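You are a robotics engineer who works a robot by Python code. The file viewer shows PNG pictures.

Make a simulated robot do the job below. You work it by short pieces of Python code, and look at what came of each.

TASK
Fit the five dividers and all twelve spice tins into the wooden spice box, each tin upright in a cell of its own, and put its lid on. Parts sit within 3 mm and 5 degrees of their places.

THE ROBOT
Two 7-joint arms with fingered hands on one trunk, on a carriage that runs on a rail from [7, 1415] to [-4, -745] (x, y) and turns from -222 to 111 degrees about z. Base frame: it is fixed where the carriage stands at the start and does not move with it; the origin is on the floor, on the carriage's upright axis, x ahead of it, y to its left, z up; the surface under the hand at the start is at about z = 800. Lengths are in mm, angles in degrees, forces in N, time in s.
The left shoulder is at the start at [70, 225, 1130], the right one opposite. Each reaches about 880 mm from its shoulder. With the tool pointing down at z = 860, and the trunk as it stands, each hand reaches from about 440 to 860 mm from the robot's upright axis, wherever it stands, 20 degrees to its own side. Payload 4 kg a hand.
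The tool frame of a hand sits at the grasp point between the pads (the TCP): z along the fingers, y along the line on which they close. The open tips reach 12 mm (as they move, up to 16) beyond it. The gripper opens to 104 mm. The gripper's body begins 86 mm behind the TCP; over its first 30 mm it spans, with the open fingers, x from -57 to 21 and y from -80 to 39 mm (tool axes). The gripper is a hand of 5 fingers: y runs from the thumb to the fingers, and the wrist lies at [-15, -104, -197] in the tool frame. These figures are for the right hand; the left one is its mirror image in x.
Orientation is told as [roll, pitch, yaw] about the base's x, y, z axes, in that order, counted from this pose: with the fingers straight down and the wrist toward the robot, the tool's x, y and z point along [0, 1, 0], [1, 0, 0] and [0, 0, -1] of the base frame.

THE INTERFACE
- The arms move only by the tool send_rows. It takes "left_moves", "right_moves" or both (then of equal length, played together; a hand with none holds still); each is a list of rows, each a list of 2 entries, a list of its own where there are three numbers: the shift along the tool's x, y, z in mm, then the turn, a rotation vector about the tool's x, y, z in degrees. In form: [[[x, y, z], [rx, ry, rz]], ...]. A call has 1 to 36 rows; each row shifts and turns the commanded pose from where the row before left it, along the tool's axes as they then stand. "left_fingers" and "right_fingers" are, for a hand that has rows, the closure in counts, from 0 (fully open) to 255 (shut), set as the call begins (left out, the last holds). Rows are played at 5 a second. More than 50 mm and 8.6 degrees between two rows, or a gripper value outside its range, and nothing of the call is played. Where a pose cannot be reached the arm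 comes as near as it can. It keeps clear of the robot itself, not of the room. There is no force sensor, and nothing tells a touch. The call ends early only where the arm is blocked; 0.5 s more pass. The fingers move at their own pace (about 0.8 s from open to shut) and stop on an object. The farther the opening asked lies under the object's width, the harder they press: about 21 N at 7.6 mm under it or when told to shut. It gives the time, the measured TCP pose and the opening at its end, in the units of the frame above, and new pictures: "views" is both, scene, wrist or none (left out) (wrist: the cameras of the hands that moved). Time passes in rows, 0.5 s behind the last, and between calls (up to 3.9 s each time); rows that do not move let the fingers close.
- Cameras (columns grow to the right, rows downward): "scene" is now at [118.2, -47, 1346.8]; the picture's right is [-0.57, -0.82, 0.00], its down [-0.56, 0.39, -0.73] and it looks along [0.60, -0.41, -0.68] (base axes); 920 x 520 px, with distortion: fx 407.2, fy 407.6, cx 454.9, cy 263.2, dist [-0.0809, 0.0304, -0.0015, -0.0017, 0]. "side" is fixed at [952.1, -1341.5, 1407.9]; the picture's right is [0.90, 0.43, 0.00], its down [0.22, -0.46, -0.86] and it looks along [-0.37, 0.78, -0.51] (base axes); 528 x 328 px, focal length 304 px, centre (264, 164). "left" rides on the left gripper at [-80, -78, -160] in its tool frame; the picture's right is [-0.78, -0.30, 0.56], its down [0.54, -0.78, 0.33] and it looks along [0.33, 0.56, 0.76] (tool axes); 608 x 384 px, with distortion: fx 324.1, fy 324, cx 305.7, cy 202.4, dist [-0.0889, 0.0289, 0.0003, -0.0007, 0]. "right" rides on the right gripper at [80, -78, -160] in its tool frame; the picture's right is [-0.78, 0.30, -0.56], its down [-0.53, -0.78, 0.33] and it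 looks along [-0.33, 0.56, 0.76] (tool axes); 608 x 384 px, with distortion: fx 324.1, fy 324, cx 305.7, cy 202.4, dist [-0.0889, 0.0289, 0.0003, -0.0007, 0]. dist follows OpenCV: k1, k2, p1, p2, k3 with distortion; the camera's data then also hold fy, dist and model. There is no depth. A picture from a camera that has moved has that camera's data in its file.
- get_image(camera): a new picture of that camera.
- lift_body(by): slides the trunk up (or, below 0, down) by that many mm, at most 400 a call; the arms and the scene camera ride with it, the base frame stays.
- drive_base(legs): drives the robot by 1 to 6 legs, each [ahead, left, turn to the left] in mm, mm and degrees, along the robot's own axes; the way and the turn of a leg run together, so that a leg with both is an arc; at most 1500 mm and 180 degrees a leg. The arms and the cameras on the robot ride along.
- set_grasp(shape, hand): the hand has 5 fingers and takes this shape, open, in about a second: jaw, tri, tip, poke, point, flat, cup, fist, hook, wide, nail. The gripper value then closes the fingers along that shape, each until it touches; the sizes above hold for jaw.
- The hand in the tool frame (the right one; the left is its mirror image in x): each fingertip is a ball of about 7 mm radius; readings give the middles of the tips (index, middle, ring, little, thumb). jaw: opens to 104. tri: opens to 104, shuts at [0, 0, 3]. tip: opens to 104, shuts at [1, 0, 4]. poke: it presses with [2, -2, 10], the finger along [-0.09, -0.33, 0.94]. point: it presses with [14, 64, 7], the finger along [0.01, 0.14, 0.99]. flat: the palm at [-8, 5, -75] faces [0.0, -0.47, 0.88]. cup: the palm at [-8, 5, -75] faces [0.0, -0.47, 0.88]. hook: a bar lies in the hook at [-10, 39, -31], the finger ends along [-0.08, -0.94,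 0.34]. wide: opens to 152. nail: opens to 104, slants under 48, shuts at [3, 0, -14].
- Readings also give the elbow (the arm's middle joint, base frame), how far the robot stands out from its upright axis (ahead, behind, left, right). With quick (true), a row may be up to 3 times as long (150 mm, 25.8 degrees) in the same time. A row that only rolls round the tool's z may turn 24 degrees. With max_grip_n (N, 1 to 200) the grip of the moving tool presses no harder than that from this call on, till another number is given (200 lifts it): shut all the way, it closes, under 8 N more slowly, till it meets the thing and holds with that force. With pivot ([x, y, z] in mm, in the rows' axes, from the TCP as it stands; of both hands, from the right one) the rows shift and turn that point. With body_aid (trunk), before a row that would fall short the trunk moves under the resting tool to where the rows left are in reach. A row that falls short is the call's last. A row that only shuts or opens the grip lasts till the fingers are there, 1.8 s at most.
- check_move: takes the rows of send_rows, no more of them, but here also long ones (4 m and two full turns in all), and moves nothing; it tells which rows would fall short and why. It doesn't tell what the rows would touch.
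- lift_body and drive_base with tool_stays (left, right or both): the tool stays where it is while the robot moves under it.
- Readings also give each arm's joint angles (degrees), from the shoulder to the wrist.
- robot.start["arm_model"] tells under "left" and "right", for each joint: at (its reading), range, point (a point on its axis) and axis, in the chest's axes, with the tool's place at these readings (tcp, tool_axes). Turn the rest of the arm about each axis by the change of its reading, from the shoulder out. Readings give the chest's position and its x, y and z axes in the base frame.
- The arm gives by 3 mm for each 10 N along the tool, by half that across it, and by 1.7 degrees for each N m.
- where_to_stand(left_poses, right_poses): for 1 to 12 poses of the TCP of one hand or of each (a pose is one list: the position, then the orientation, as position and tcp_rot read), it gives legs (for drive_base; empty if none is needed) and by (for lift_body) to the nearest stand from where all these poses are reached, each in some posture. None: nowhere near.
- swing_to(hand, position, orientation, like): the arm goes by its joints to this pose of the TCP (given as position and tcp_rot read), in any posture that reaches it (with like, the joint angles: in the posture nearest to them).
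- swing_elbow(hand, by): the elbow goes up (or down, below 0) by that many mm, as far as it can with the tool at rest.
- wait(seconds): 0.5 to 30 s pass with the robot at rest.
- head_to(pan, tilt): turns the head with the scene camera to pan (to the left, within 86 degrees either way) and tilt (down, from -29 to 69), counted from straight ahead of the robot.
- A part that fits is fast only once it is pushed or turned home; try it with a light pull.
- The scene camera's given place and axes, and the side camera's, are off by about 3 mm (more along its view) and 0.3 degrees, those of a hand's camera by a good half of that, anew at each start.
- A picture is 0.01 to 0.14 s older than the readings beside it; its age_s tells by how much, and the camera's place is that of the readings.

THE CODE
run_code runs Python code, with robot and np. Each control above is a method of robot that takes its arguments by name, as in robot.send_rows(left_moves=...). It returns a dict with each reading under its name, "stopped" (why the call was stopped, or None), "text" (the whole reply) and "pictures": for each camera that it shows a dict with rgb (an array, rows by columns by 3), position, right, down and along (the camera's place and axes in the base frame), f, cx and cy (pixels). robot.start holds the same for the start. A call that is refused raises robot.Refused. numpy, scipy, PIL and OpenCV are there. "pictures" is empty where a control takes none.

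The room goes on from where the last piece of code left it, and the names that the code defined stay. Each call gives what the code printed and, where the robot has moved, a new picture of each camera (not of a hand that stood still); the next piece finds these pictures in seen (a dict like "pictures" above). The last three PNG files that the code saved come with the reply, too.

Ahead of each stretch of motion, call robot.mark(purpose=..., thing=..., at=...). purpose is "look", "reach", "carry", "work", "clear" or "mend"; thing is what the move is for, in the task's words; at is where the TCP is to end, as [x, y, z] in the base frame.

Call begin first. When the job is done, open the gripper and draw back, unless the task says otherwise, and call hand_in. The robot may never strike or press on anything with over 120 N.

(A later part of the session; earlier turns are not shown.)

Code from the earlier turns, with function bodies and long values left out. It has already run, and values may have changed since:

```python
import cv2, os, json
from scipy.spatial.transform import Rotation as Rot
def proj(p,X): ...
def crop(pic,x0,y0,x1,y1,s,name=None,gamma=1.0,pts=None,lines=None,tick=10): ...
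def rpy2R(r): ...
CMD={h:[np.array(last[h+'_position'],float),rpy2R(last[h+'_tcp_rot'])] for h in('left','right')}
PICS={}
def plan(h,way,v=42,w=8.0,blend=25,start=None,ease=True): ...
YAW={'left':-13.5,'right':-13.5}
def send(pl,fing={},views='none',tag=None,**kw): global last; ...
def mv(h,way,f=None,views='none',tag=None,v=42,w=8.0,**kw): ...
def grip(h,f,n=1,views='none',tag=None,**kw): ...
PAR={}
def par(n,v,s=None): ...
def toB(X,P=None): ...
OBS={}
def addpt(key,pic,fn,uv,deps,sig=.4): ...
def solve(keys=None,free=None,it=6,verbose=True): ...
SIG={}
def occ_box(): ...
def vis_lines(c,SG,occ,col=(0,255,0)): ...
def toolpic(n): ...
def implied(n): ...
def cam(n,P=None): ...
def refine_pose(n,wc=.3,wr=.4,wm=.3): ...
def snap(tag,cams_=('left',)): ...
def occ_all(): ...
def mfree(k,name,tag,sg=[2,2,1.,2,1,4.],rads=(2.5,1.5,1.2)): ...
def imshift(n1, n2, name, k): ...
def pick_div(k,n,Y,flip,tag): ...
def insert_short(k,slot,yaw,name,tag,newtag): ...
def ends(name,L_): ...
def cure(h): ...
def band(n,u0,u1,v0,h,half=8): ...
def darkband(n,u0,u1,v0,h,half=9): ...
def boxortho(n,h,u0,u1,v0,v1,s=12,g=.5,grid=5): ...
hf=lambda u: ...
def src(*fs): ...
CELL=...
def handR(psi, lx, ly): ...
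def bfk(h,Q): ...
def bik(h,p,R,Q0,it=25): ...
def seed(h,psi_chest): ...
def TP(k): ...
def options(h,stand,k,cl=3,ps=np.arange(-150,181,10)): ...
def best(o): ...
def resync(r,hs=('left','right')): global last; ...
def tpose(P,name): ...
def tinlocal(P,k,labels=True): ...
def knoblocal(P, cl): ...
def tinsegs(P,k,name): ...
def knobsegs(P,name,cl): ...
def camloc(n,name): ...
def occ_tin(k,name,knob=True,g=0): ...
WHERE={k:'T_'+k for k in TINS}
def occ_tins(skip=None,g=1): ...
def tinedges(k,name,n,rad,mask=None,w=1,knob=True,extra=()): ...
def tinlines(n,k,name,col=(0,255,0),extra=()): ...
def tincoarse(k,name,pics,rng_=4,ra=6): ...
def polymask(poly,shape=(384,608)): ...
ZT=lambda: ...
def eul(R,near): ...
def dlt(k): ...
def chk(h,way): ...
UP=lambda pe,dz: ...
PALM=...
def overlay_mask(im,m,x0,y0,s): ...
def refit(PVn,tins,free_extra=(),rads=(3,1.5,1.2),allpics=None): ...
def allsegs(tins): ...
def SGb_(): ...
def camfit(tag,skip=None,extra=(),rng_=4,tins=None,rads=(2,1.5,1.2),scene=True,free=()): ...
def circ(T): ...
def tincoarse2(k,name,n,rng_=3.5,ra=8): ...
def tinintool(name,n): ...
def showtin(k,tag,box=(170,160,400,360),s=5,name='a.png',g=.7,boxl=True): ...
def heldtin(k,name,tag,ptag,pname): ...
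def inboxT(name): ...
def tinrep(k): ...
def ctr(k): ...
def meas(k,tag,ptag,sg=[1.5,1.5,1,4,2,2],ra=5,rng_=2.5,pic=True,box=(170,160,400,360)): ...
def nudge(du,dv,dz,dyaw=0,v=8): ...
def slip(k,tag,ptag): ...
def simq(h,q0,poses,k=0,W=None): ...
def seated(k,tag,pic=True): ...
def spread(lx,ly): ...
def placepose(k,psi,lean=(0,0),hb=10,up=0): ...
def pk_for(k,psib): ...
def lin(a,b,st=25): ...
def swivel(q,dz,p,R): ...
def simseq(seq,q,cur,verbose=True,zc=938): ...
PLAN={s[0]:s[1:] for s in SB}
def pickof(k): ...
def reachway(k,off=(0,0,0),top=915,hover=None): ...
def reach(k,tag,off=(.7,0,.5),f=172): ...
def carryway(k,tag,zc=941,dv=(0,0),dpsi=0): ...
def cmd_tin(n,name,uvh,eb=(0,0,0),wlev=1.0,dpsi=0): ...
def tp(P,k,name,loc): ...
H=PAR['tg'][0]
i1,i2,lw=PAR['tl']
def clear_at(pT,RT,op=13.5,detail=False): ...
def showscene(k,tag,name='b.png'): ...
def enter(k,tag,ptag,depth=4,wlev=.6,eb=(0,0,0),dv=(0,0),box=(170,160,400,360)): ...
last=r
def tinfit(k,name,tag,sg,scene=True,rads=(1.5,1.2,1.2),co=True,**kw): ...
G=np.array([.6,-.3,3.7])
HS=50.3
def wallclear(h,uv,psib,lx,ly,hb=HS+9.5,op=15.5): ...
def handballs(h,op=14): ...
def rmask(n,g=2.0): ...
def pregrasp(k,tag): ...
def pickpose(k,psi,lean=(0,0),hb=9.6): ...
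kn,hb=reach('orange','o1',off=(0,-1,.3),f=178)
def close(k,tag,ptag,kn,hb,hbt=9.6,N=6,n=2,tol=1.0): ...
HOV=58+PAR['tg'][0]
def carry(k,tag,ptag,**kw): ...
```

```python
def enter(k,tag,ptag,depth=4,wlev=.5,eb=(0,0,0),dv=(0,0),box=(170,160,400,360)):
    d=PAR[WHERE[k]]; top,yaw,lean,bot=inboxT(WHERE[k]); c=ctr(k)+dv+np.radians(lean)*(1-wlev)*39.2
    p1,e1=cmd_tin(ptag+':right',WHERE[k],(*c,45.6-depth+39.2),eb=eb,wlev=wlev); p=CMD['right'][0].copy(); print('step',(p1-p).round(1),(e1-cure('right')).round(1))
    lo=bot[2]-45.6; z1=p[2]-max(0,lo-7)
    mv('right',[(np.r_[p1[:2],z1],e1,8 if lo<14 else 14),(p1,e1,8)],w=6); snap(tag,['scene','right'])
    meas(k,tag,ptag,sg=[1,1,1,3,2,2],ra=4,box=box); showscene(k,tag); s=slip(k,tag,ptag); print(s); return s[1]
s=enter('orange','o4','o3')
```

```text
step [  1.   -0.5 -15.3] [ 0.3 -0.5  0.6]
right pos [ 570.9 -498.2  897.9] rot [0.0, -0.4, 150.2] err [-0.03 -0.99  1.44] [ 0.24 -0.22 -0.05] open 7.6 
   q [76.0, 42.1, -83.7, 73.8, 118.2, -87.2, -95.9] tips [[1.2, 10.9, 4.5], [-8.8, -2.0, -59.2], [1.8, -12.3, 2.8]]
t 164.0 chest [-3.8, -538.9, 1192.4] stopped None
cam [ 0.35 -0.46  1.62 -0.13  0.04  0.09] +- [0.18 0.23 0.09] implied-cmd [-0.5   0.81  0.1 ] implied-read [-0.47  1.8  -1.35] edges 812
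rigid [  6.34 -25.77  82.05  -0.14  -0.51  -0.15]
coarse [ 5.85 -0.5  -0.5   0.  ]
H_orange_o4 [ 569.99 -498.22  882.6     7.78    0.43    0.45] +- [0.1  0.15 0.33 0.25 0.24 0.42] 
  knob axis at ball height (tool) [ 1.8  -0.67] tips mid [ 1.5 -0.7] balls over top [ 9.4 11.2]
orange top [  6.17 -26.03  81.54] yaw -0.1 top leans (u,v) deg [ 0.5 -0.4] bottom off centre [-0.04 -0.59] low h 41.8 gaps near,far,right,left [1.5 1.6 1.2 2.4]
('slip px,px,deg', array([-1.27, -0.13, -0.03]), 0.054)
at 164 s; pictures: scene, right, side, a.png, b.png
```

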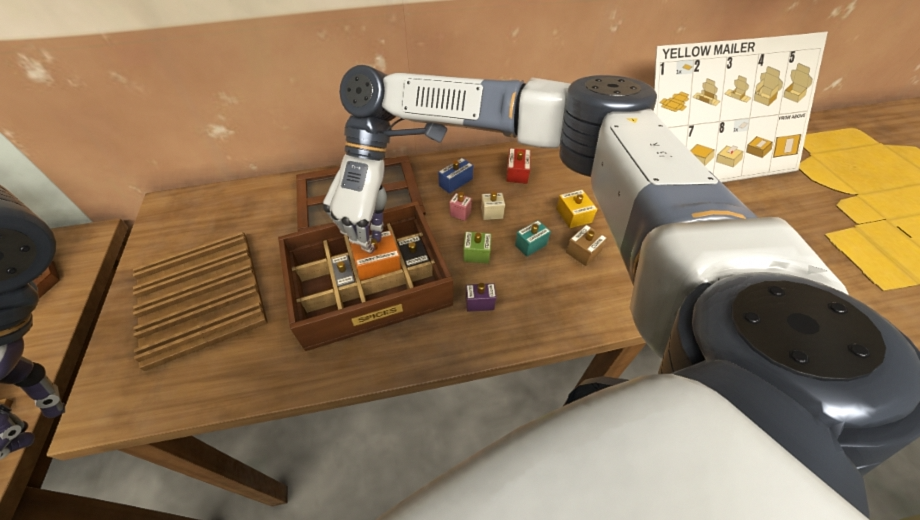

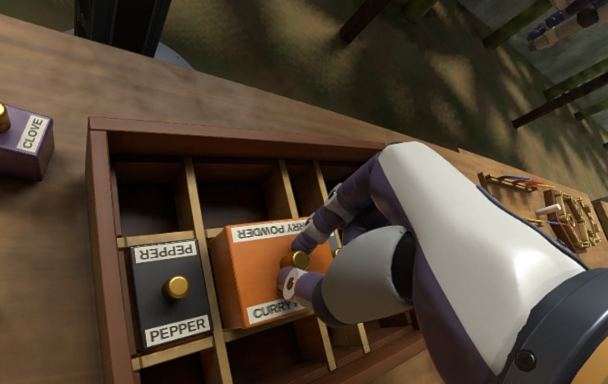

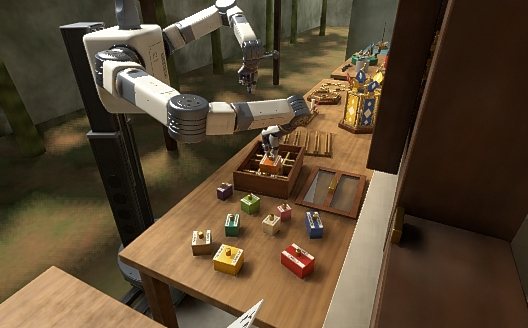

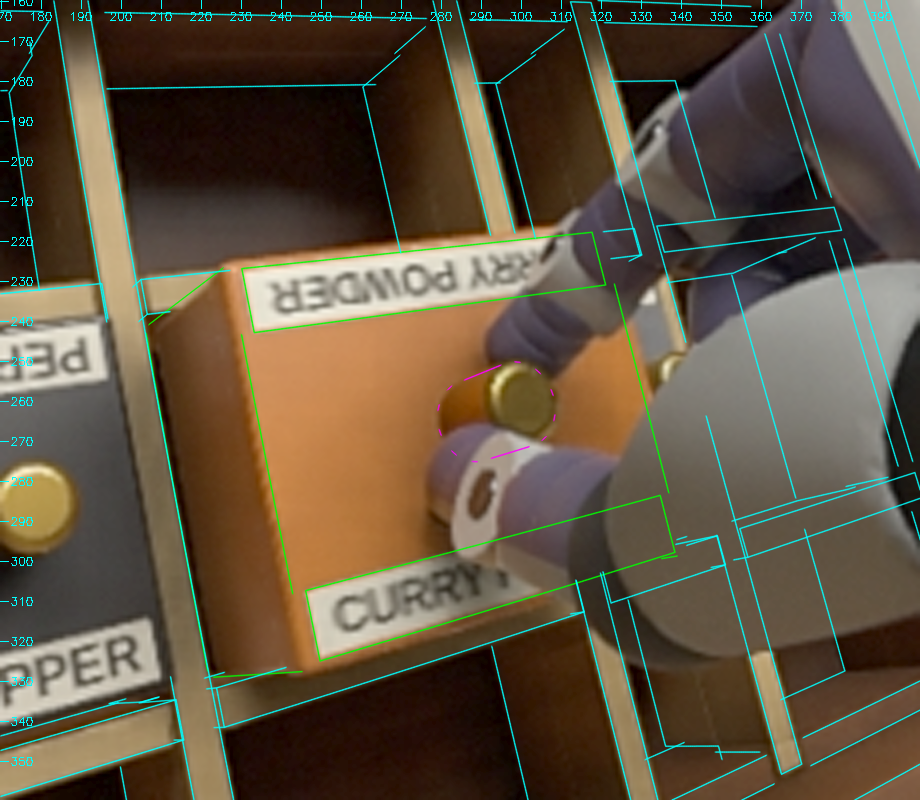

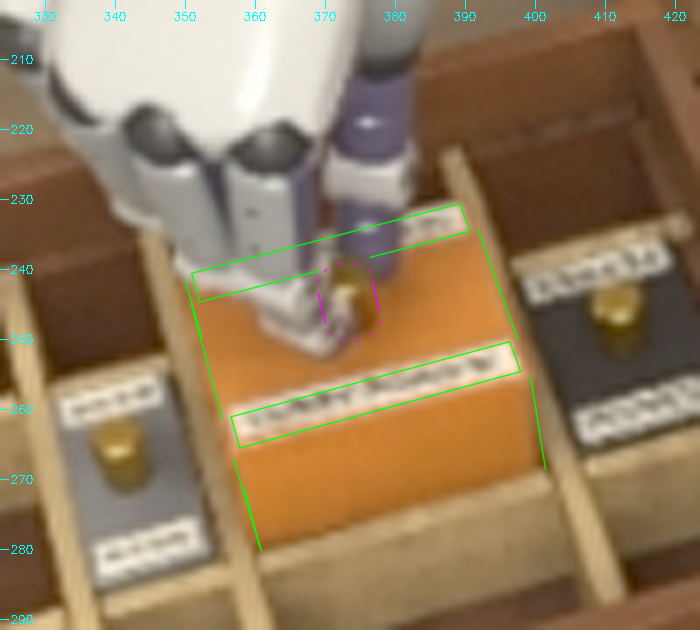

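```python
def lower(k,tag,ptag,up=0,f=208,dv=(0,0),eb=(0,0,0),wlev=.3,rel=True):
    p1,e1=cmd_tin(ptag+':right',WHERE[k],(*(ctr(k)+dv),HS+up),wlev=wlev,eb=eb); print('step',(p1-CMD['right'][0]).round(1),(e1-cure('right')).round(1),'wall',clear_at(p1,rpy2R(e1),11.5,True),clear_at(p1,rpy2R(e1),7+51*(1-f/255),True))
    mv('right',[(p1,e1,13)]); snap(tag,['scene','right']); meas(k,tag,ptag,sg=[1,1,1,3,2,2],ra=3)
    top,yaw,lean,bot=inboxT(WHERE[k]); s=slip(k,tag,ptag); print(s)
    if rel and top[2]<HS+up+2.5 and np.abs(lean).max()<5:
        robot.mark(purpose='clear',thing=k+' spice tin',at=(p1+[0,0,45]).round(1).tolist()); grip('right',f); DONE.append(k); return True
    print('NOT RELEASED'); return False
DONE=['grey','black']
lower('orange','o5','o4')
def rob(k,p,l): return min(wallclear('right',CELL[k],p+d,*l,op=15) for d in(-6,0,6))
for k in('pink','purple','teal','brown','cream','green','red','blue','yellow'):
    R_=[(round(rob(k,p,(lx,ly)),1),p,lx,ly) for p in range(-60,151,5) for lx in(-10,-5,0,5,10) for ly in(-20,-10,0,10,20)]
    R_.sort(key=lambda x:-(min(x[0],6)-.03*np.hypot(x[2]*2,x[3]))); print(k,[(float(a),b,c,d) for a,b,c,d in R_[:14]])
```

```text
step [ -0.4   0.9 -31.2] [0.  0.2 0.1] wall (np.float64(48.3), [4.0, -38.0, -42.0]) (np.float64(47.6), [3.0, -34.0, -33.0])
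right pos [ 569.8 -497.9  886.2] rot [-0.5, 0.1, 150.4] err [-0.7  -1.55 20.99] [ 0.54 -0.75  0.05] open 8.4 
   q [74.3, 41.4, -83.3, 72.9, 117.0, -86.5, -97.2] tips [[2.0, 2.2, 1.2], [-8.8, -2.0, -59.2], [2.0, -18.8, 4.4]]
t 165.2 chest [-8.4, -540.8, 1192.8] stopped None
cam [ 2.51 -2.93 -2.4   0.01  0.13  0.11] +- [0.17 0.21 0.09] implied-cmd [-2.64 -0.13 19.23] implied-read [-1.94  1.42 -1.75] edges 821
rigid [  3.77 -25.72  69.43   0.2   -0.15  -0.59]
coarse [4.81 1.   1.5  3.  ]
H_orange_o5 [ 568.78 -496.5   870.59   10.17    0.98    0.15] +- [0.11 0.19 0.46 0.29 0.67 0.51] 
  knob axis at ball height (tool) [-0.28 -0.95] tips mid [ 2.  -8.3] balls over top [12.6  9.7]
orange top [  5.2  -24.16  69.53] yaw 2.3 top leans (u,v) deg [ 0.2 -1. ] bottom off centre [-0.83  1.65] low h 29.6 gaps near,far,right,left [-0.6  1.1  2.4 -0.9]
('slip px,px,deg', array([-2.39,  6.24,  2.67]), 0.168)
NOT RELEASED
pink [(6.7, 70, 0, 0), (8.8, 75, 0, 0), (9.5, 80, 0, 0), (10.3, 85, 0, 0), (11.4, 90, 0, 0), (11.2, 95, 0, 0), (8.8, 100, 0, 0), (6.5, 105, 0, 0), (6.7, 65, 0, 10), (7.5, 70, -5, 0), (8.7, 70, 0, 10), (9.5, 75, -5, 0), (6.5, 75, 0, -10), (10.8, 75, 0, 10)]
purple [(6.3, -60, 0, 0), (7.3, 60, 0, 0), (9.2, 65, 0, 0), (11.2, 70, 0, 0), (13.4, 75, 0, 0), (15.6, 80, 0, 0), (17.7, 85, 0, 0), (18.4, 90, 0, 0), (16.4, 95, 0, 0), (14.2, 100, 0, 0), (12.0, 105, 0, 0), (10.0, 110, 0, 0), (8.1, 115, 0, 0), (6.4, 120, 0, 0)]
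teal [(5.9, 110, -5, 10), (6.0, 65, -10, 0), (6.0, 70, -10, 0), (6.0, 75, -10, 0), (6.0, 80, -10, 0), (6.2, 85, -10, 0), (6.5, 90, -10, 0), (6.6, 95, -10, 0), (6.7, 100, -10, 0), (6.1, 70, -10, -10), (6.9, 75, -10, -10), (6.7, 80, -10, -10), (6.6, 85, -10, -10), (6.4, 90, -10, -10)]
brown [(6.0, 125, -5, 0), (5.9, 120, -5, 0), (6.1, 45, 5, -10), (6.3, 55, -5, -10), (6.0, 110, -5, 10), (6.4, 115, -5, 10), (5.8, 50, 0, -10), (5.9, 60, -5, -10), (5.9, 130, -5, -10), (7.4, -60, 10, 0), (7.9, -55, 10, 0), (7.0, -50, 10, 0), (6.0, -45, 10, 0), (7.5, 50, 0, -20)]
cream [(4.3, 60, 10, 20), (3.3, 60, 10, 10), (3.3, 65, 10, 20), (3.0, 55, 5, 20), (2.9, 115, 10, -10), (2.7, 125, 10, 0), (2.7, 65, 10, 10), (2.8, 55, 10, 20), (2.5, 140, 10, 10), (2.3, 120, 10, 0), (2.5, 70, 10, 20), (2.3, 60, 5, 20), (2.3, 110, 10, -10), (2.3, 135, 10, 10)]
green [(6.0, -25, 10, 20), (5.7, 150, -10, -20), (5.5, -35, 5, 20), (5.5, 25, 10, -10), (5.5, 125, 10, -20), (5.2, 35, 10, 0), (5.4, -30, 10, 20), (5.1, -20, 10, 20), (4.9, -40, 5, 20), (4.9, 20, 10, -10), (4.8, 30, 10, 0), (4.9, -35, 10, 20), (4.9, 130, 10, -20), (4.7, -30, 5, 20)]
red [(6.3, -60, 0, 0), (7.3, 60, 0, 0), (9.2, 65, 0, 0), (11.2, 70, 0, 0), (13.4, 75, 0, 0), (15.6, 80, 0, 0), (17.7, 85, 0, 0), (18.4, 90, 0, 0), (16.4, 95, 0, 0), (14.2, 100, 0, 0), (12.0, 105, 0, 0), (10.0, 110, 0, 0), (8.1, 115, 0, 0), (6.4, 120, 0, 0)]
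blue [(6.7, 70, 0, 0), (8.8, 75, 0, 0), (9.5, 80, 0, 0), (10.3, 85, 0, 0), (11.4, 90, 0, 0), (11.2, 95, 0, 0), (8.8, 100, 0, 0), (6.5, 105, 0, 0), (6.7, 65, 0, 10), (7.5, 70, -5, 0), (8.7, 70, 0, 10), (9.5, 75, -5, 0), (6.5, 75, 0, -10), (10.8, 75, 0, 10)]
yellow [(7.2, -40, 0, 0), (8.7, -35, 0, 0), (10.5, -30, 0, 0), (12.4, -25, 0, 0), (14.4, -20, 0, 0), (16.4, -15, 0, 0), (18.5, -10, 0, 0), (20.7, -5, 0, 0), (21.5, 0, 0, 0), (19.4, 5, 0, 0), (17.4, 10, 0, 0), (15.2, 15, 0, 0), (13.2, 20, 0, 0), (11.3, 25, 0, 0)]
at 165 s; pictures: scene, right, left, side, a.png
```

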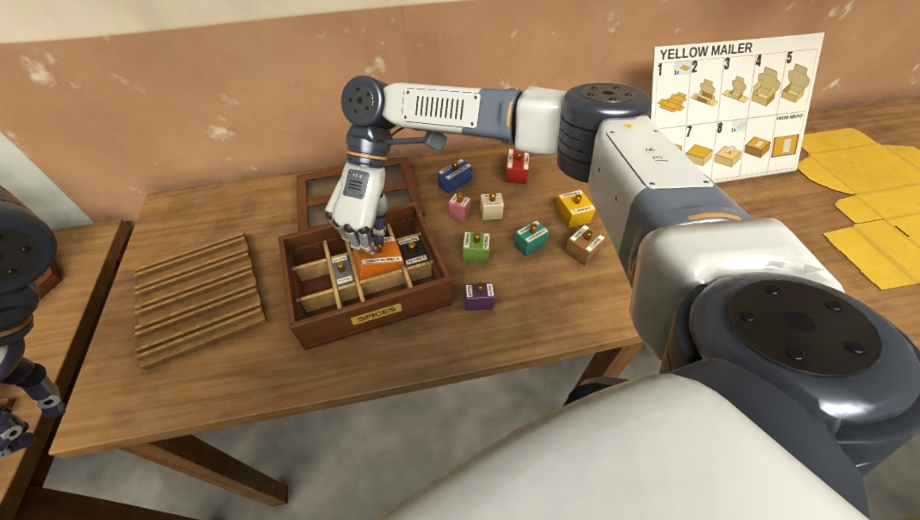

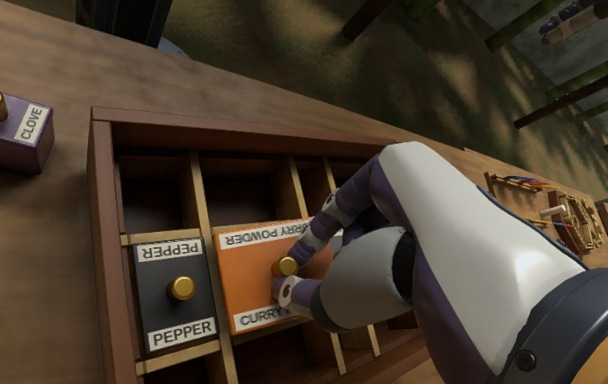

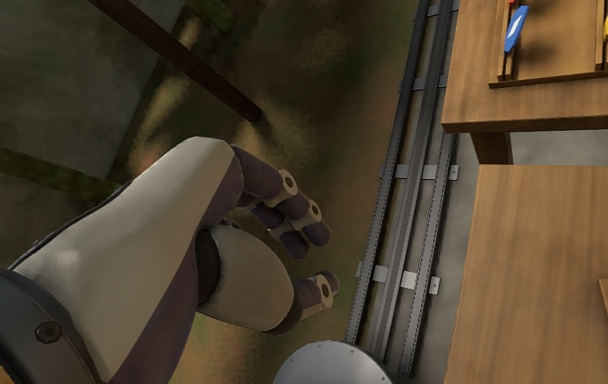

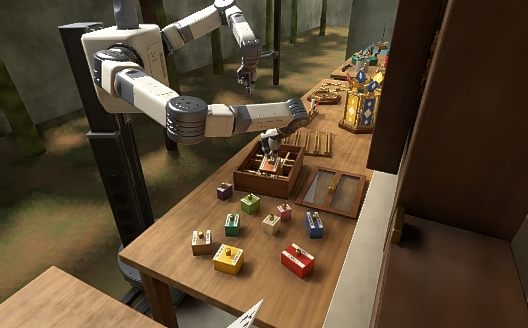

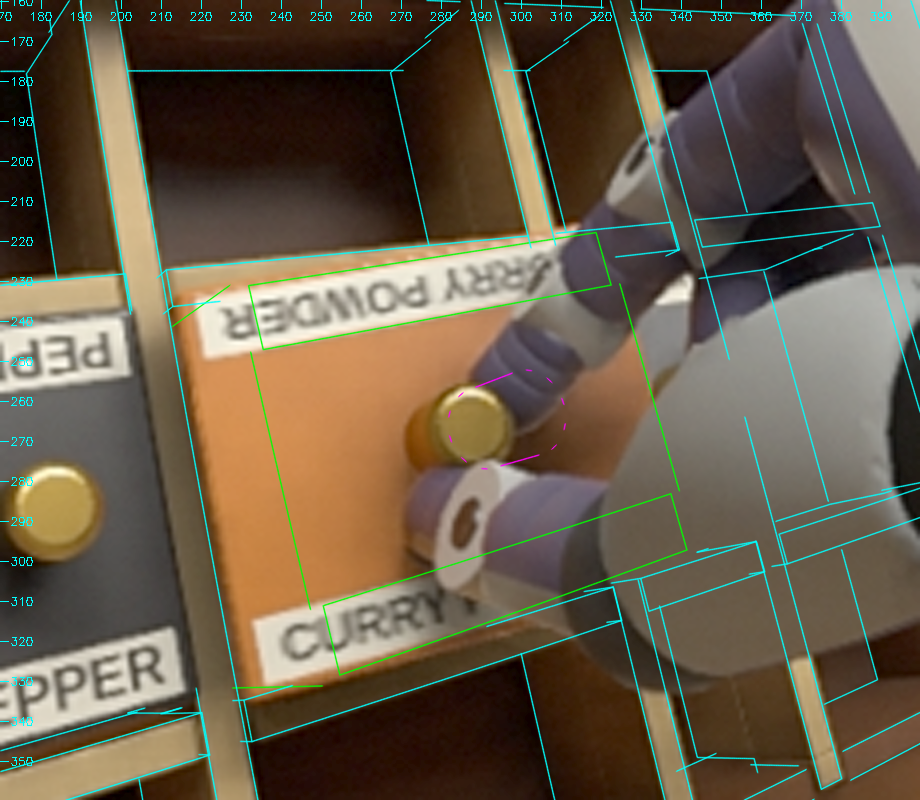

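```python
k='orange'; snap('o5b',['scene','right','side']); n='o5b:right'; s_='o5b:scene'; refine_pose(n,.4,.6,0); camfit('o5b',k)
name='H_or_x'; par(name,PAR[WHERE[k]],[10,10,10,20,30,30]); WHERE[k]=name; a,b=PAR['S_'+k]/2
addpt(('m',n),n,lambda P:tp(P,k,name,[(-a+i2,-b+i1,0),(-a+i2+lw,-b+i1,0),(a-i2-lw,-b+i1,0),(a-i2,-b+i1,0),(0,0,14)]),[(219,235),(221.5,249.5),(233,316),(236,331.5),(287,265.5)],[name],.7)
solve([('m',n)],free=[name],it=15); print(PAR[name]); OBS.pop(('m',n))
tinfit(k,name,'o5b',[3,3,3,3,5,5],co=False,rads=(2.5,1.5,1.2)); tinrep(k)
p,R=tpose(PAR,name); print([toB(p+R@[s*a,t*b,-H]).round(1).tolist() for s in(1,-1) for t in(1,-1)])
showtin(k,'o5b',(190,190,390,384),5); crop(cam(s_),325,205,425,295,9,'b.png',gamma=.6,lines=tinlines(s_,k,name)+vis_lines(cam(s_),SGb_(),occ_all()+occ_tins(g=0),(0,255,255)));crop(cam(s_),325,205,425,295,9,'c.png',gamma=.6);
```

```text
cam [ 0.01 -0.81  2.27 -0.05 -0.03  0.11] +- [0.17 0.22 0.09] implied-cmd [-2.66 -0.18 19.61] implied-read [-1.96  1.37 -1.38] edges 809
median |r| 0.17552930567010858 n 10
[ 571.24 -504.72  873.93    6.99   17.72   -4.2 ]
H_or_x [ 570.91 -505.29  874.15    7.59   17.09   -1.13] +- [0.09 0.16 0.34 0.21 0.33 0.63] 
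  knob axis at ball height (tool) [ 8.13 -8.33] tips mid [ 2.  -8.3] balls over top [6.5 6.9]
orange top [  6.11 -33.16  73.08] yaw -0.3 top leans (u,v) deg [ -1.2 -16.8] bottom off centre [1.04 3.51] low h 24.7 gaps near,far,right,left [ 2.5  0.4  6.6 -0.4]
[[36.3, 11.7, 46.5], [36.0, -55.6, 25.8], [-22.1, 12.3, 45.4], [-22.4, -55.0, 24.7]]
at 165 s; pictures: a.png, b.png, c.png
```

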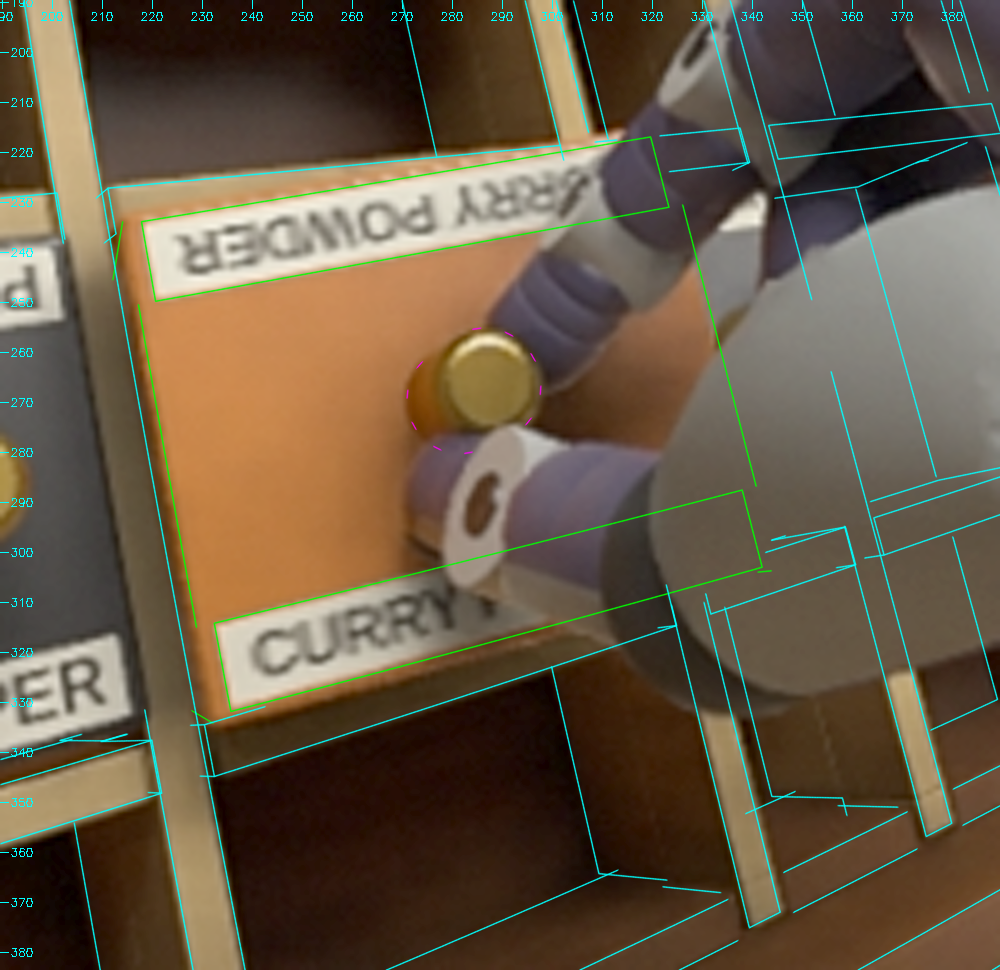

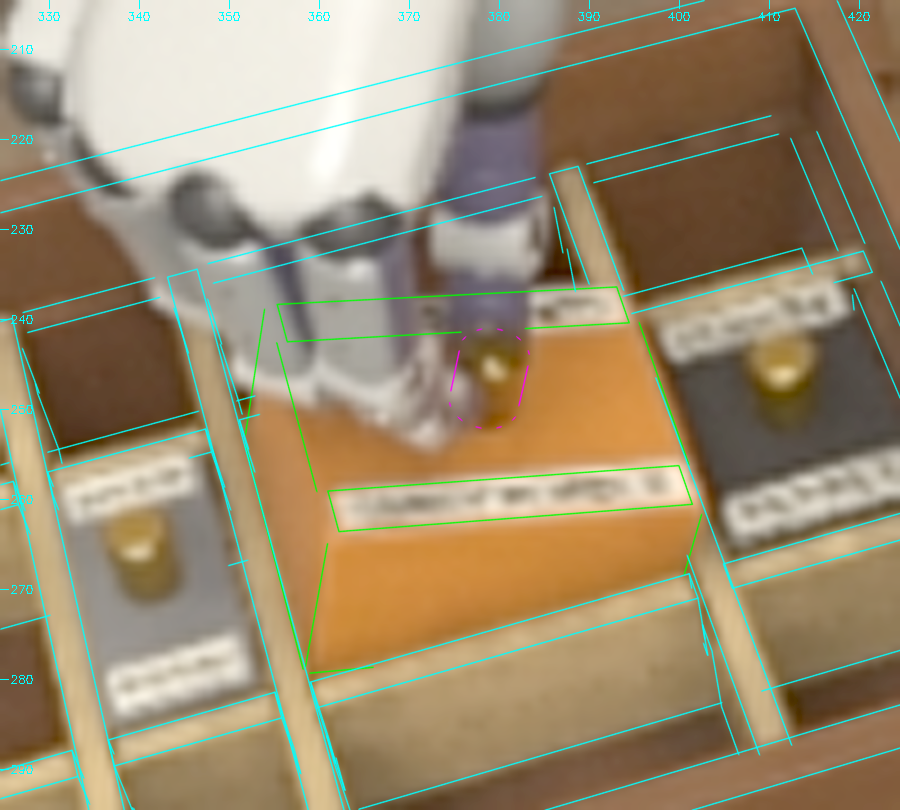

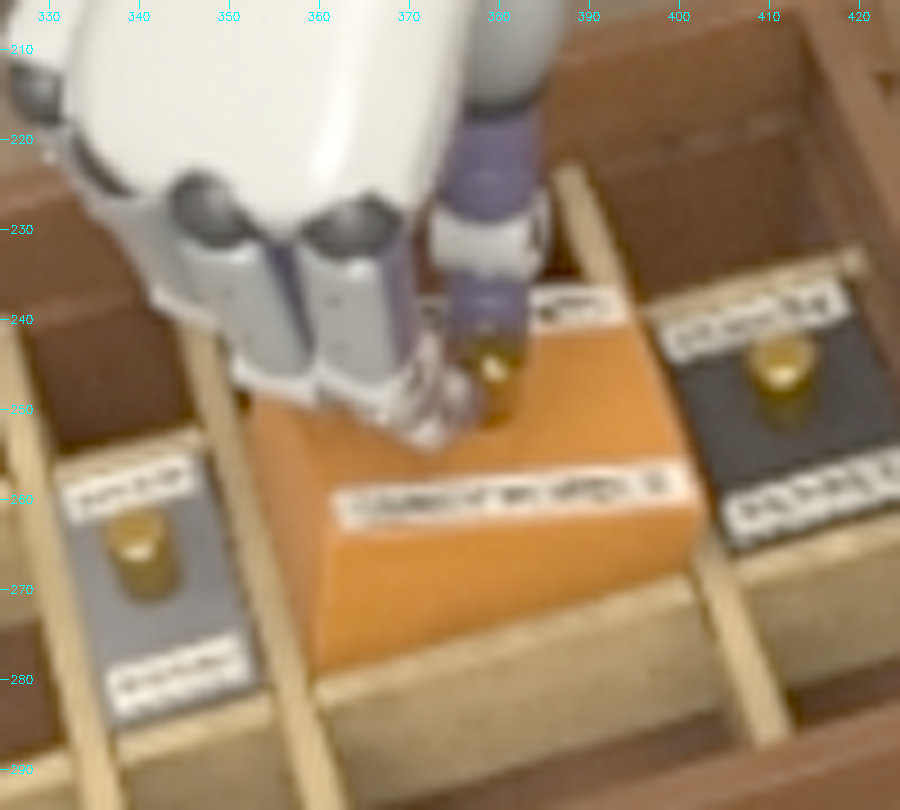

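```python
p=CMD['right'][0].copy(); e=cure('right')
robot.mark(purpose='mend',thing='orange spice tin',at=(p+[0,0,22]).round(1).tolist())
mv('right',[(p+[0,0,22],e,14)])
grip('right',185); snap('o6',['scene','right'])
name='H_or_y'; par(name,PAR[WHERE[k]]); WHERE[k]=name; camfit('o6',k)
tinfit(k,name,'o6',[3,3,3,3,5,5],rads=(2.5,1.5,1.2),ra=3); tinrep(k); showtin(k,'o6',(190,190,390,384),5); showscene(k,'o6')
```

```text
right pos [ 570.8 -495.2  887.9] rot [0.1, -0.2, 150.6] err [0.3  1.15 0.69] [ 0.17 -0.19  0.26] open 4.7 
   q [74.6, 41.4, -82.8, 73.1, 117.0, -87.4, -96.6] tips [[1.7, 3.8, 1.9], [-8.8, -2.0, -59.2], [-1.9, -7.7, 2.4]]
t 166.3 chest [-3.7, -538.6, 1193.0] stopped None
right pos [ 571.8 -497.8  892.5] rot [0.1, -0.5, 150.6] err [ 1.3  -1.45  5.29] [0.32 0.07 0.25] open 29.0 
   q [74.8, 41.6, -82.6, 73.1, 117.3, -87.7, -96.6] tips [[-0.1, 21.0, 3.2], [-8.3, -3.8, -47.0], [-0.9, -22.4, 3.3]]
t 167.7 chest [-3.9, -538.4, 1192.4] stopped None
cam [ 0.29 -0.41  1.16 -0.15 -0.01  0.06] +- [0.18 0.22 0.09] implied-cmd [-0.1  -0.11  2.94] implied-read [-1.39  1.34 -2.35] edges 826
coarse [ 5.74 -0.5  -0.5   1.  ]
H_or_y [ 570.45 -505.31  873.68    8.03   16.82    0.73] +- [0.09 0.14 0.26 0.2  0.37 0.64] 
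  knob axis at ball height (tool) [10.72 -7.  ] tips mid [-0.5 -0.7] balls over top [ 6.4 13.9]
orange top [  5.65 -33.12  72.62] yaw 0.2 top leans (u,v) deg [  0.8 -16.6] bottom off centre [-0.78  3.38] low h 24.5 gaps near,far,right,left [ 0.7  2.3  6.6 -0.2]
at 168 s; pictures: scene, right, left, side, a.png, b.png
```

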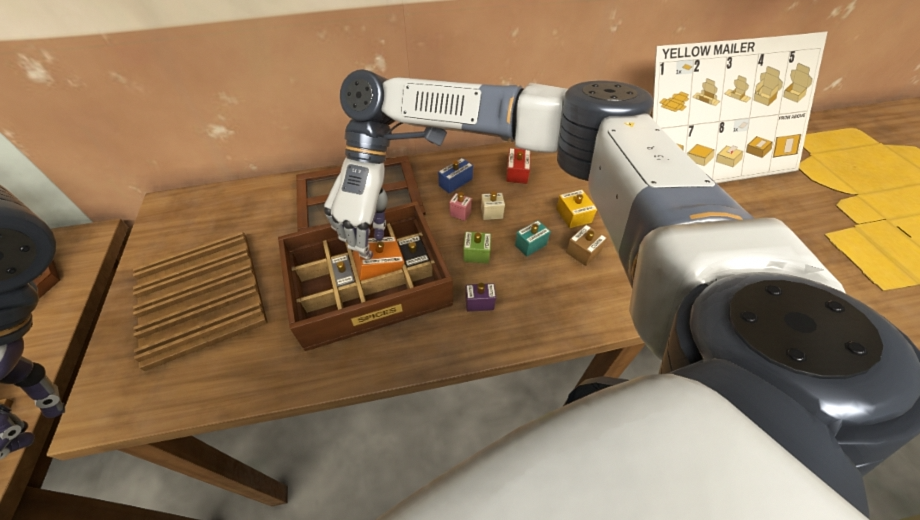

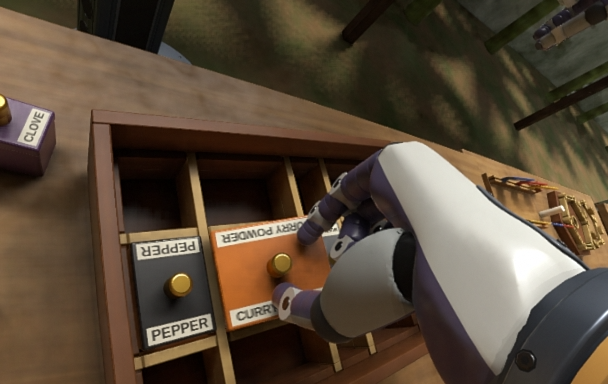

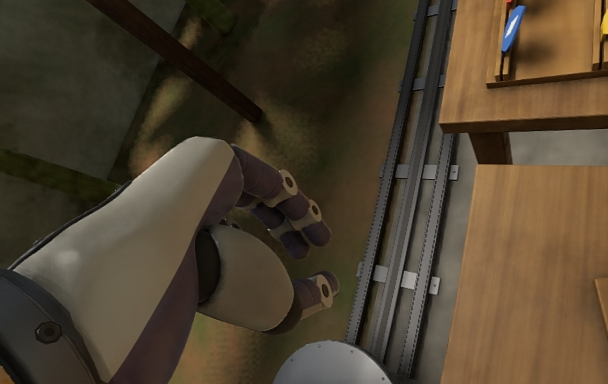

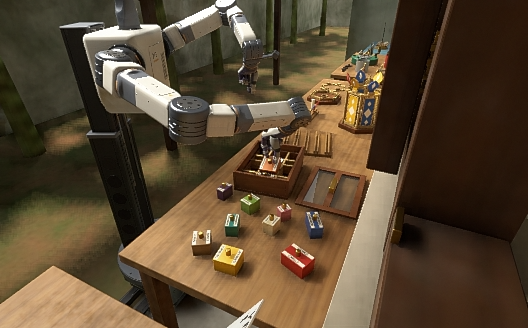

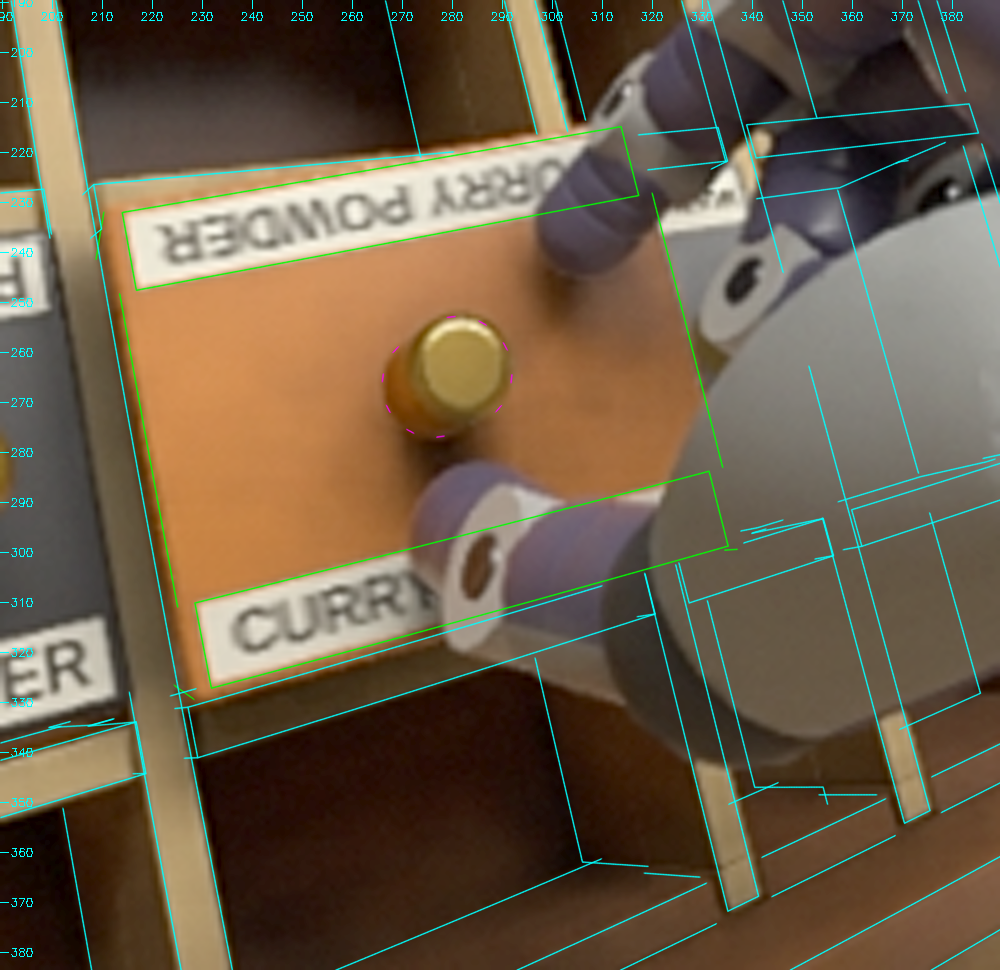

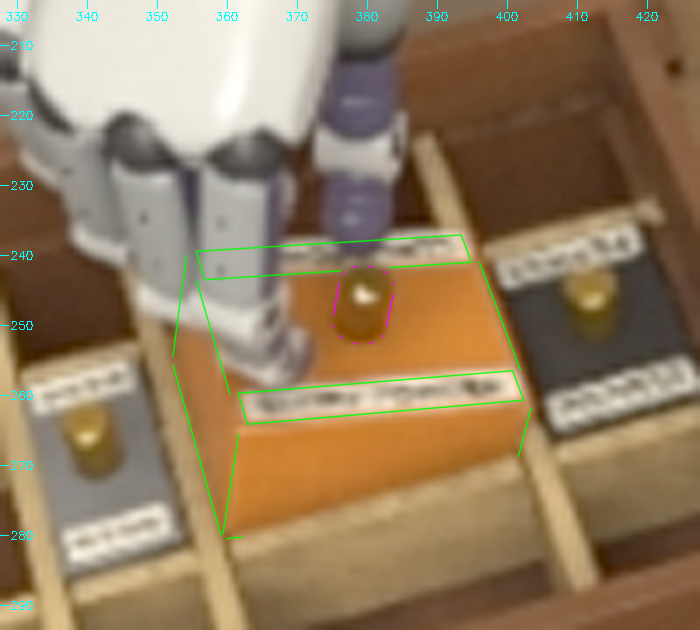

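```python
rp=[x for x in PICS if x.endswith(':right') and not x.startswith('T') and x[0] in 'gko' and x not in('k3:right','o5:right','k3b:right','o5b:right')]
keys=[x for x in OBS if (OBS[x]['pic'] in rp or OBS[x]['pic'][1:] in rp) and not any(d[:2] in('H_','G_') for d in OBS[x]['deps'])]
m_old=PAR['m_right'].copy(); solve(keys,free=['m_right']+['n_'+x for x in rp],it=3); print(m_old,PAR['m_right'],SIG['m_right'])
print({x:PAR['n_'+x][:3].round(1).tolist() for x in rp})
n='o6:right'; p,R=tpose(PAR,WHERE[k]); ax=R[:,2]; rv=np.cross([0,0,1],ax); dR=Rot.from_rotvec(rv/np.linalg.norm(rv)*np.arccos(ax[2])).as_matrix()
Rn=dR@rpy2R([0,0,150]); pn=p+ax*9.6-Rn@G; en=eul(Rn,150); print(pn,en)
o=simq('right',last['right_joint angles'],lin((CMD['right'][0],cure('right')),(pn,en))); print(o[-1][0].round(0),min(x[2] for x in o))
p0=CMD['right'][0].copy(); e0=cure('right'); off=np.array([.5,-.5,0])
mv('right',[((p0+pn)/2+[0,0,6],(e0+en)/2,10),(pn+off,en,8)],w=7); snap('o7',['scene','right'])
def pregrasp2(k,tag):
    n=tag+':right'; name='H_%s_%s'%(k,tag); par(name,PAR[WHERE[k]]); WHERE[k]=name; camfit(tag,k)
    tinfit(k,name,tag,[1,1,1,1,2,2],ra=2,rng_=2); tinrep(k); pt,Rt=tinintool(name,n); ax=Rt[:,2]; hb=(G[2]-pt[2])/ax[2]; showtin(k,tag,(170,160,400,360),4); return pt+ax*hb,hb
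kn,hb=pregrasp2(k,'o7'); print(kn,hb)
```

```text
median |r| 0.6373443917674306 n 15976
[-1.69  0.57 -1.66  0.12 -0.02 -0.01] [-1.59  0.28 -1.02  0.04 -0.04  0.02] [0.16 0.16 0.16 0.02 0.02 0.02]
{'g0:right': [-0.4, -0.1, 0.4], 'g1:right': [-1.1, 0.7, -1.7], 'g2:right': [-0.8, 0.1, -1.2], 'g3:right': [0.0, 0.0, 0.0], 'g3b:right': [-0.1, 0.5, -0.7], 'g4:right': [-0.3, 0.3, -0.0], 'g5:right': [-0.3, 0.5, -0.5], 'g6:right': [0.3, 0.5, -1.0], 'g7:right': [-0.2, 0.5, -0.5], 'k1:right': [0.5, -1.0, 0.5], 'k2:right': [1.1, -0.8, 0.6], 'k4:right': [-1.2, 0.7, -0.1], 'k4b:right': [-1.2, 0.7, -0.1], 'k5:right': [-0.1, -0.6, -0.1], 'k6:right': [0.2, -0.1, 0.3], 'k7:right': [0.2, -0.6, 0.3], 'k8:right': [0.0, 0.0, 0.0], 'k9:right': [-0.1, -0.2, 0.1], 'o1:right': [0.7, -0.3, -0.0], 'o2:right': [0.7, 0.2, 0.7], 'o3:right': [-0.1, -0.1, 1.2], 'o4:right': [0.3, -0.3, 1.0], 'o6:right': [0.2, -0.3, 0.6]}
[ 571.2  -508.46  886.6 ] [-12.95 -10.86 151.24]
[  67.   49.  -76.   75.  126.  -83. -110.] 29.663481717793204
right pos [ 572.3 -509.   886.9] rot [-12.8, -10.8, 151.4] err [ 0.6  -0.04  0.3 ] [-0.16  0.02  0.19] open 30.8 
   q [68.2, 48.4, -77.3, 74.0, 127.0, -83.3, -110.9] tips [[-0.3, 22.8, 3.6], [-9.2, -4.7, -47.8], [-0.9, -22.4, 3.3]]
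t 169.0 chest [-3.6, -538.2, 1190.7] stopped None
cam [-0.35 -0.73  1.23 -0.11 -0.1  -0.02] +- [0.14 0.18 0.09] implied-cmd [-0.53  0.18 -0.7 ] implied-read [-1.13  0.23 -1.01] edges 688
coarse [ 5.9 -0.5 -0.5  1. ]
H_orange_o7 [ 570.23 -505.32  873.65    8.37   15.89    1.63] +- [0.1  0.19 0.22 0.27 0.3  0.48] 
  knob axis at ball height (tool) [0.06 0.11] tips mid [-0.6  0.2] balls over top [9.1 9.6]
orange top [  5.43 -33.09  72.59] yaw 0.5 top leans (u,v) deg [  1.8 -15.7] bottom off centre [-1.68  2.78] low h 24.5 gaps near,far,right,left [-0.3  3.   5.5 -0. ]
[0.06 0.11 3.7 ] 9.057049560820563
at 169 s; pictures: scene, right, side, a.png
```

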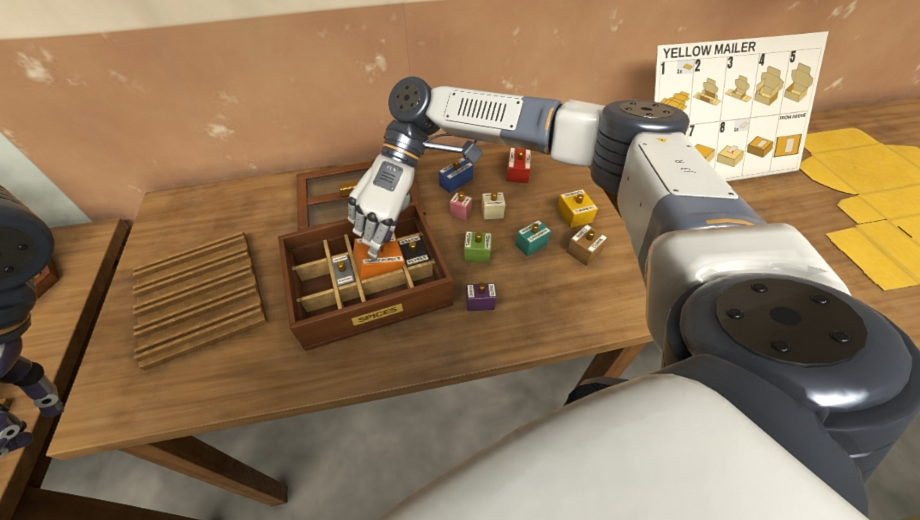

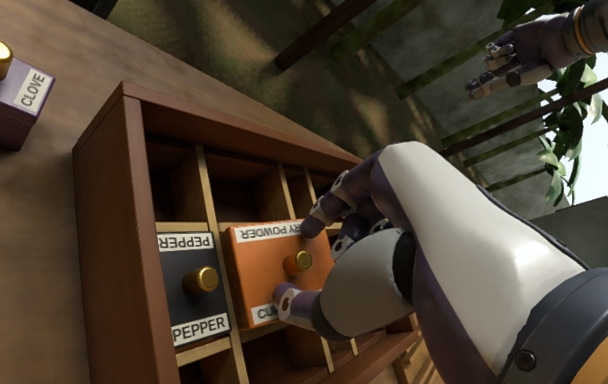

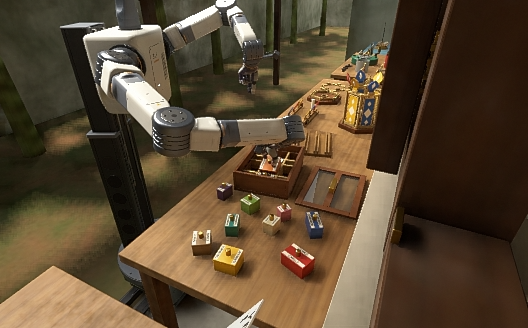

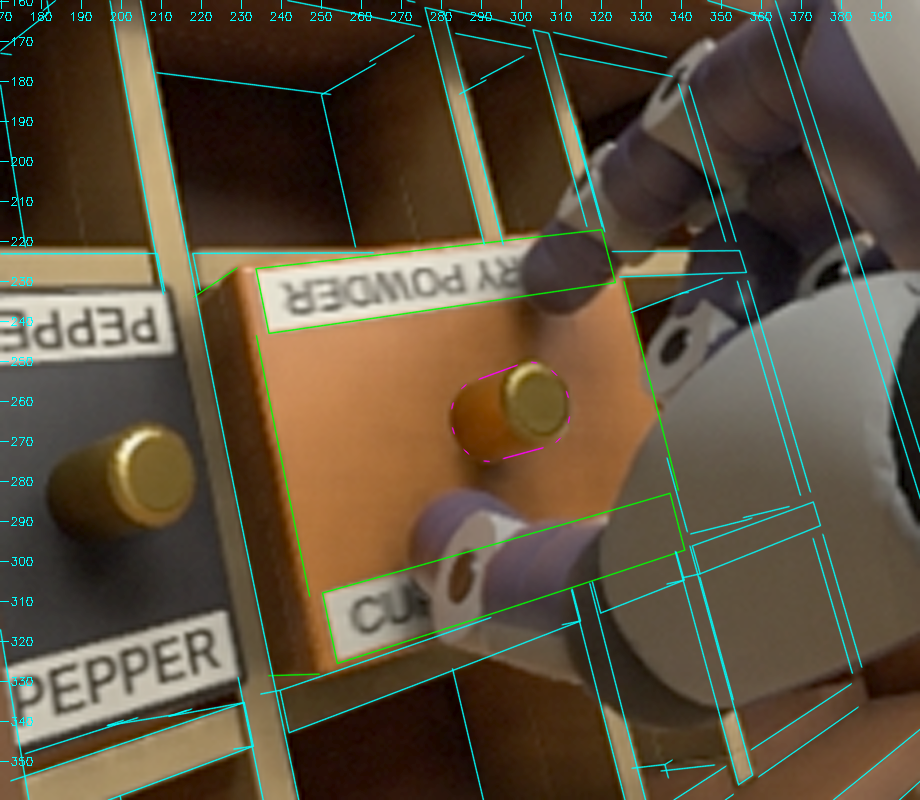

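```python
PAR[WHERE[k]][4:6]=[16.5,.5]
grip('right',255,n=2,max_grip_n=6)
p1,e1=cmd_tin('o7:right',WHERE[k],(*(ctr(k)+[0,-.8]),45.6+5+39.2),wlev=1); print(p1,e1)
robot.mark(purpose='mend',thing='orange spice tin',at=p1.round(1).tolist())
mv('right',[(p1,e1,6)],w=4.5); snap('o8',['scene','right'])
meas(k,'o8','o7',sg=[2,2,1.5,8,5,5],ra=10,rng_=3.5); showscene(k,'o8'); print(slip(k,'o8','o7'))
```

```text
right pos [ 572.2 -509.   886.7] rot [-12.6, -10.7, 151.3] err [ 0.5  -0.04  0.1 ] [-0.38  0.03  0.13] open 7.1 
   q [68.2, 48.4, -77.3, 74.0, 126.9, -83.3, -110.9] tips [[1.1, 10.1, 3.8], [-8.1, -3.5, -50.8], [-0.3, -12.7, 3.1]]
t 170.6 chest [-3.7, -538.4, 1190.7] stopped None
[ 570.56 -498.25  904.32] [ -0.17  -0.31 149.42]
right pos [ 568.5 -496.4  904.8] rot [-0.3, -0.2, 149.6] err [-2.06  1.85  0.48] [ 0.05 -0.16  0.18] open 8.0 
   q [75.9, 42.8, -82.2, 75.4, 117.6, -87.5, -94.4] tips [[1.1, 10.1, 3.8], [-8.1, -2.8, -58.2], [-0.3, -12.7, 3.1]]
t 172.2 chest [-3.5, -538.4, 1190.7] stopped None
cam [ 0.32  0.46  0.81 -0.08 -0.   -0.02] +- [0.19 0.24 0.1 ] implied-cmd [-0.81  1.61 -0.32] implied-read [ 1.24 -0.24 -0.8 ] edges 793
rigid [  5.89 -24.45  90.18   0.02  -0.3   -0.22]
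coarse [ 5.46  1.   -0.5   1.  ]
H_orange_o8 [ 570.97 -497.02  891.79    7.47   -0.61   -2.17] +- [0.09 0.14 0.3  0.23 0.25 0.35] 
  knob axis at ball height (tool) [-0.14 -0.94] tips mid [ 0.4 -1.3] balls over top [8.8 8.7]
orange top [  7.29 -24.98  90.73] yaw -0.4 top leans (u,v) deg [-2.2  0.6] bottom off centre [ 2.88 -0.26] low h 50.1 gaps near,far,right,left [ 4.3 -1.5  1.4  1.9]
('slip px,px,deg', array([-0.02,  1.26, -1.29]), 0.165)
at 172 s; pictures: scene, right, side, a.png, b.png
```

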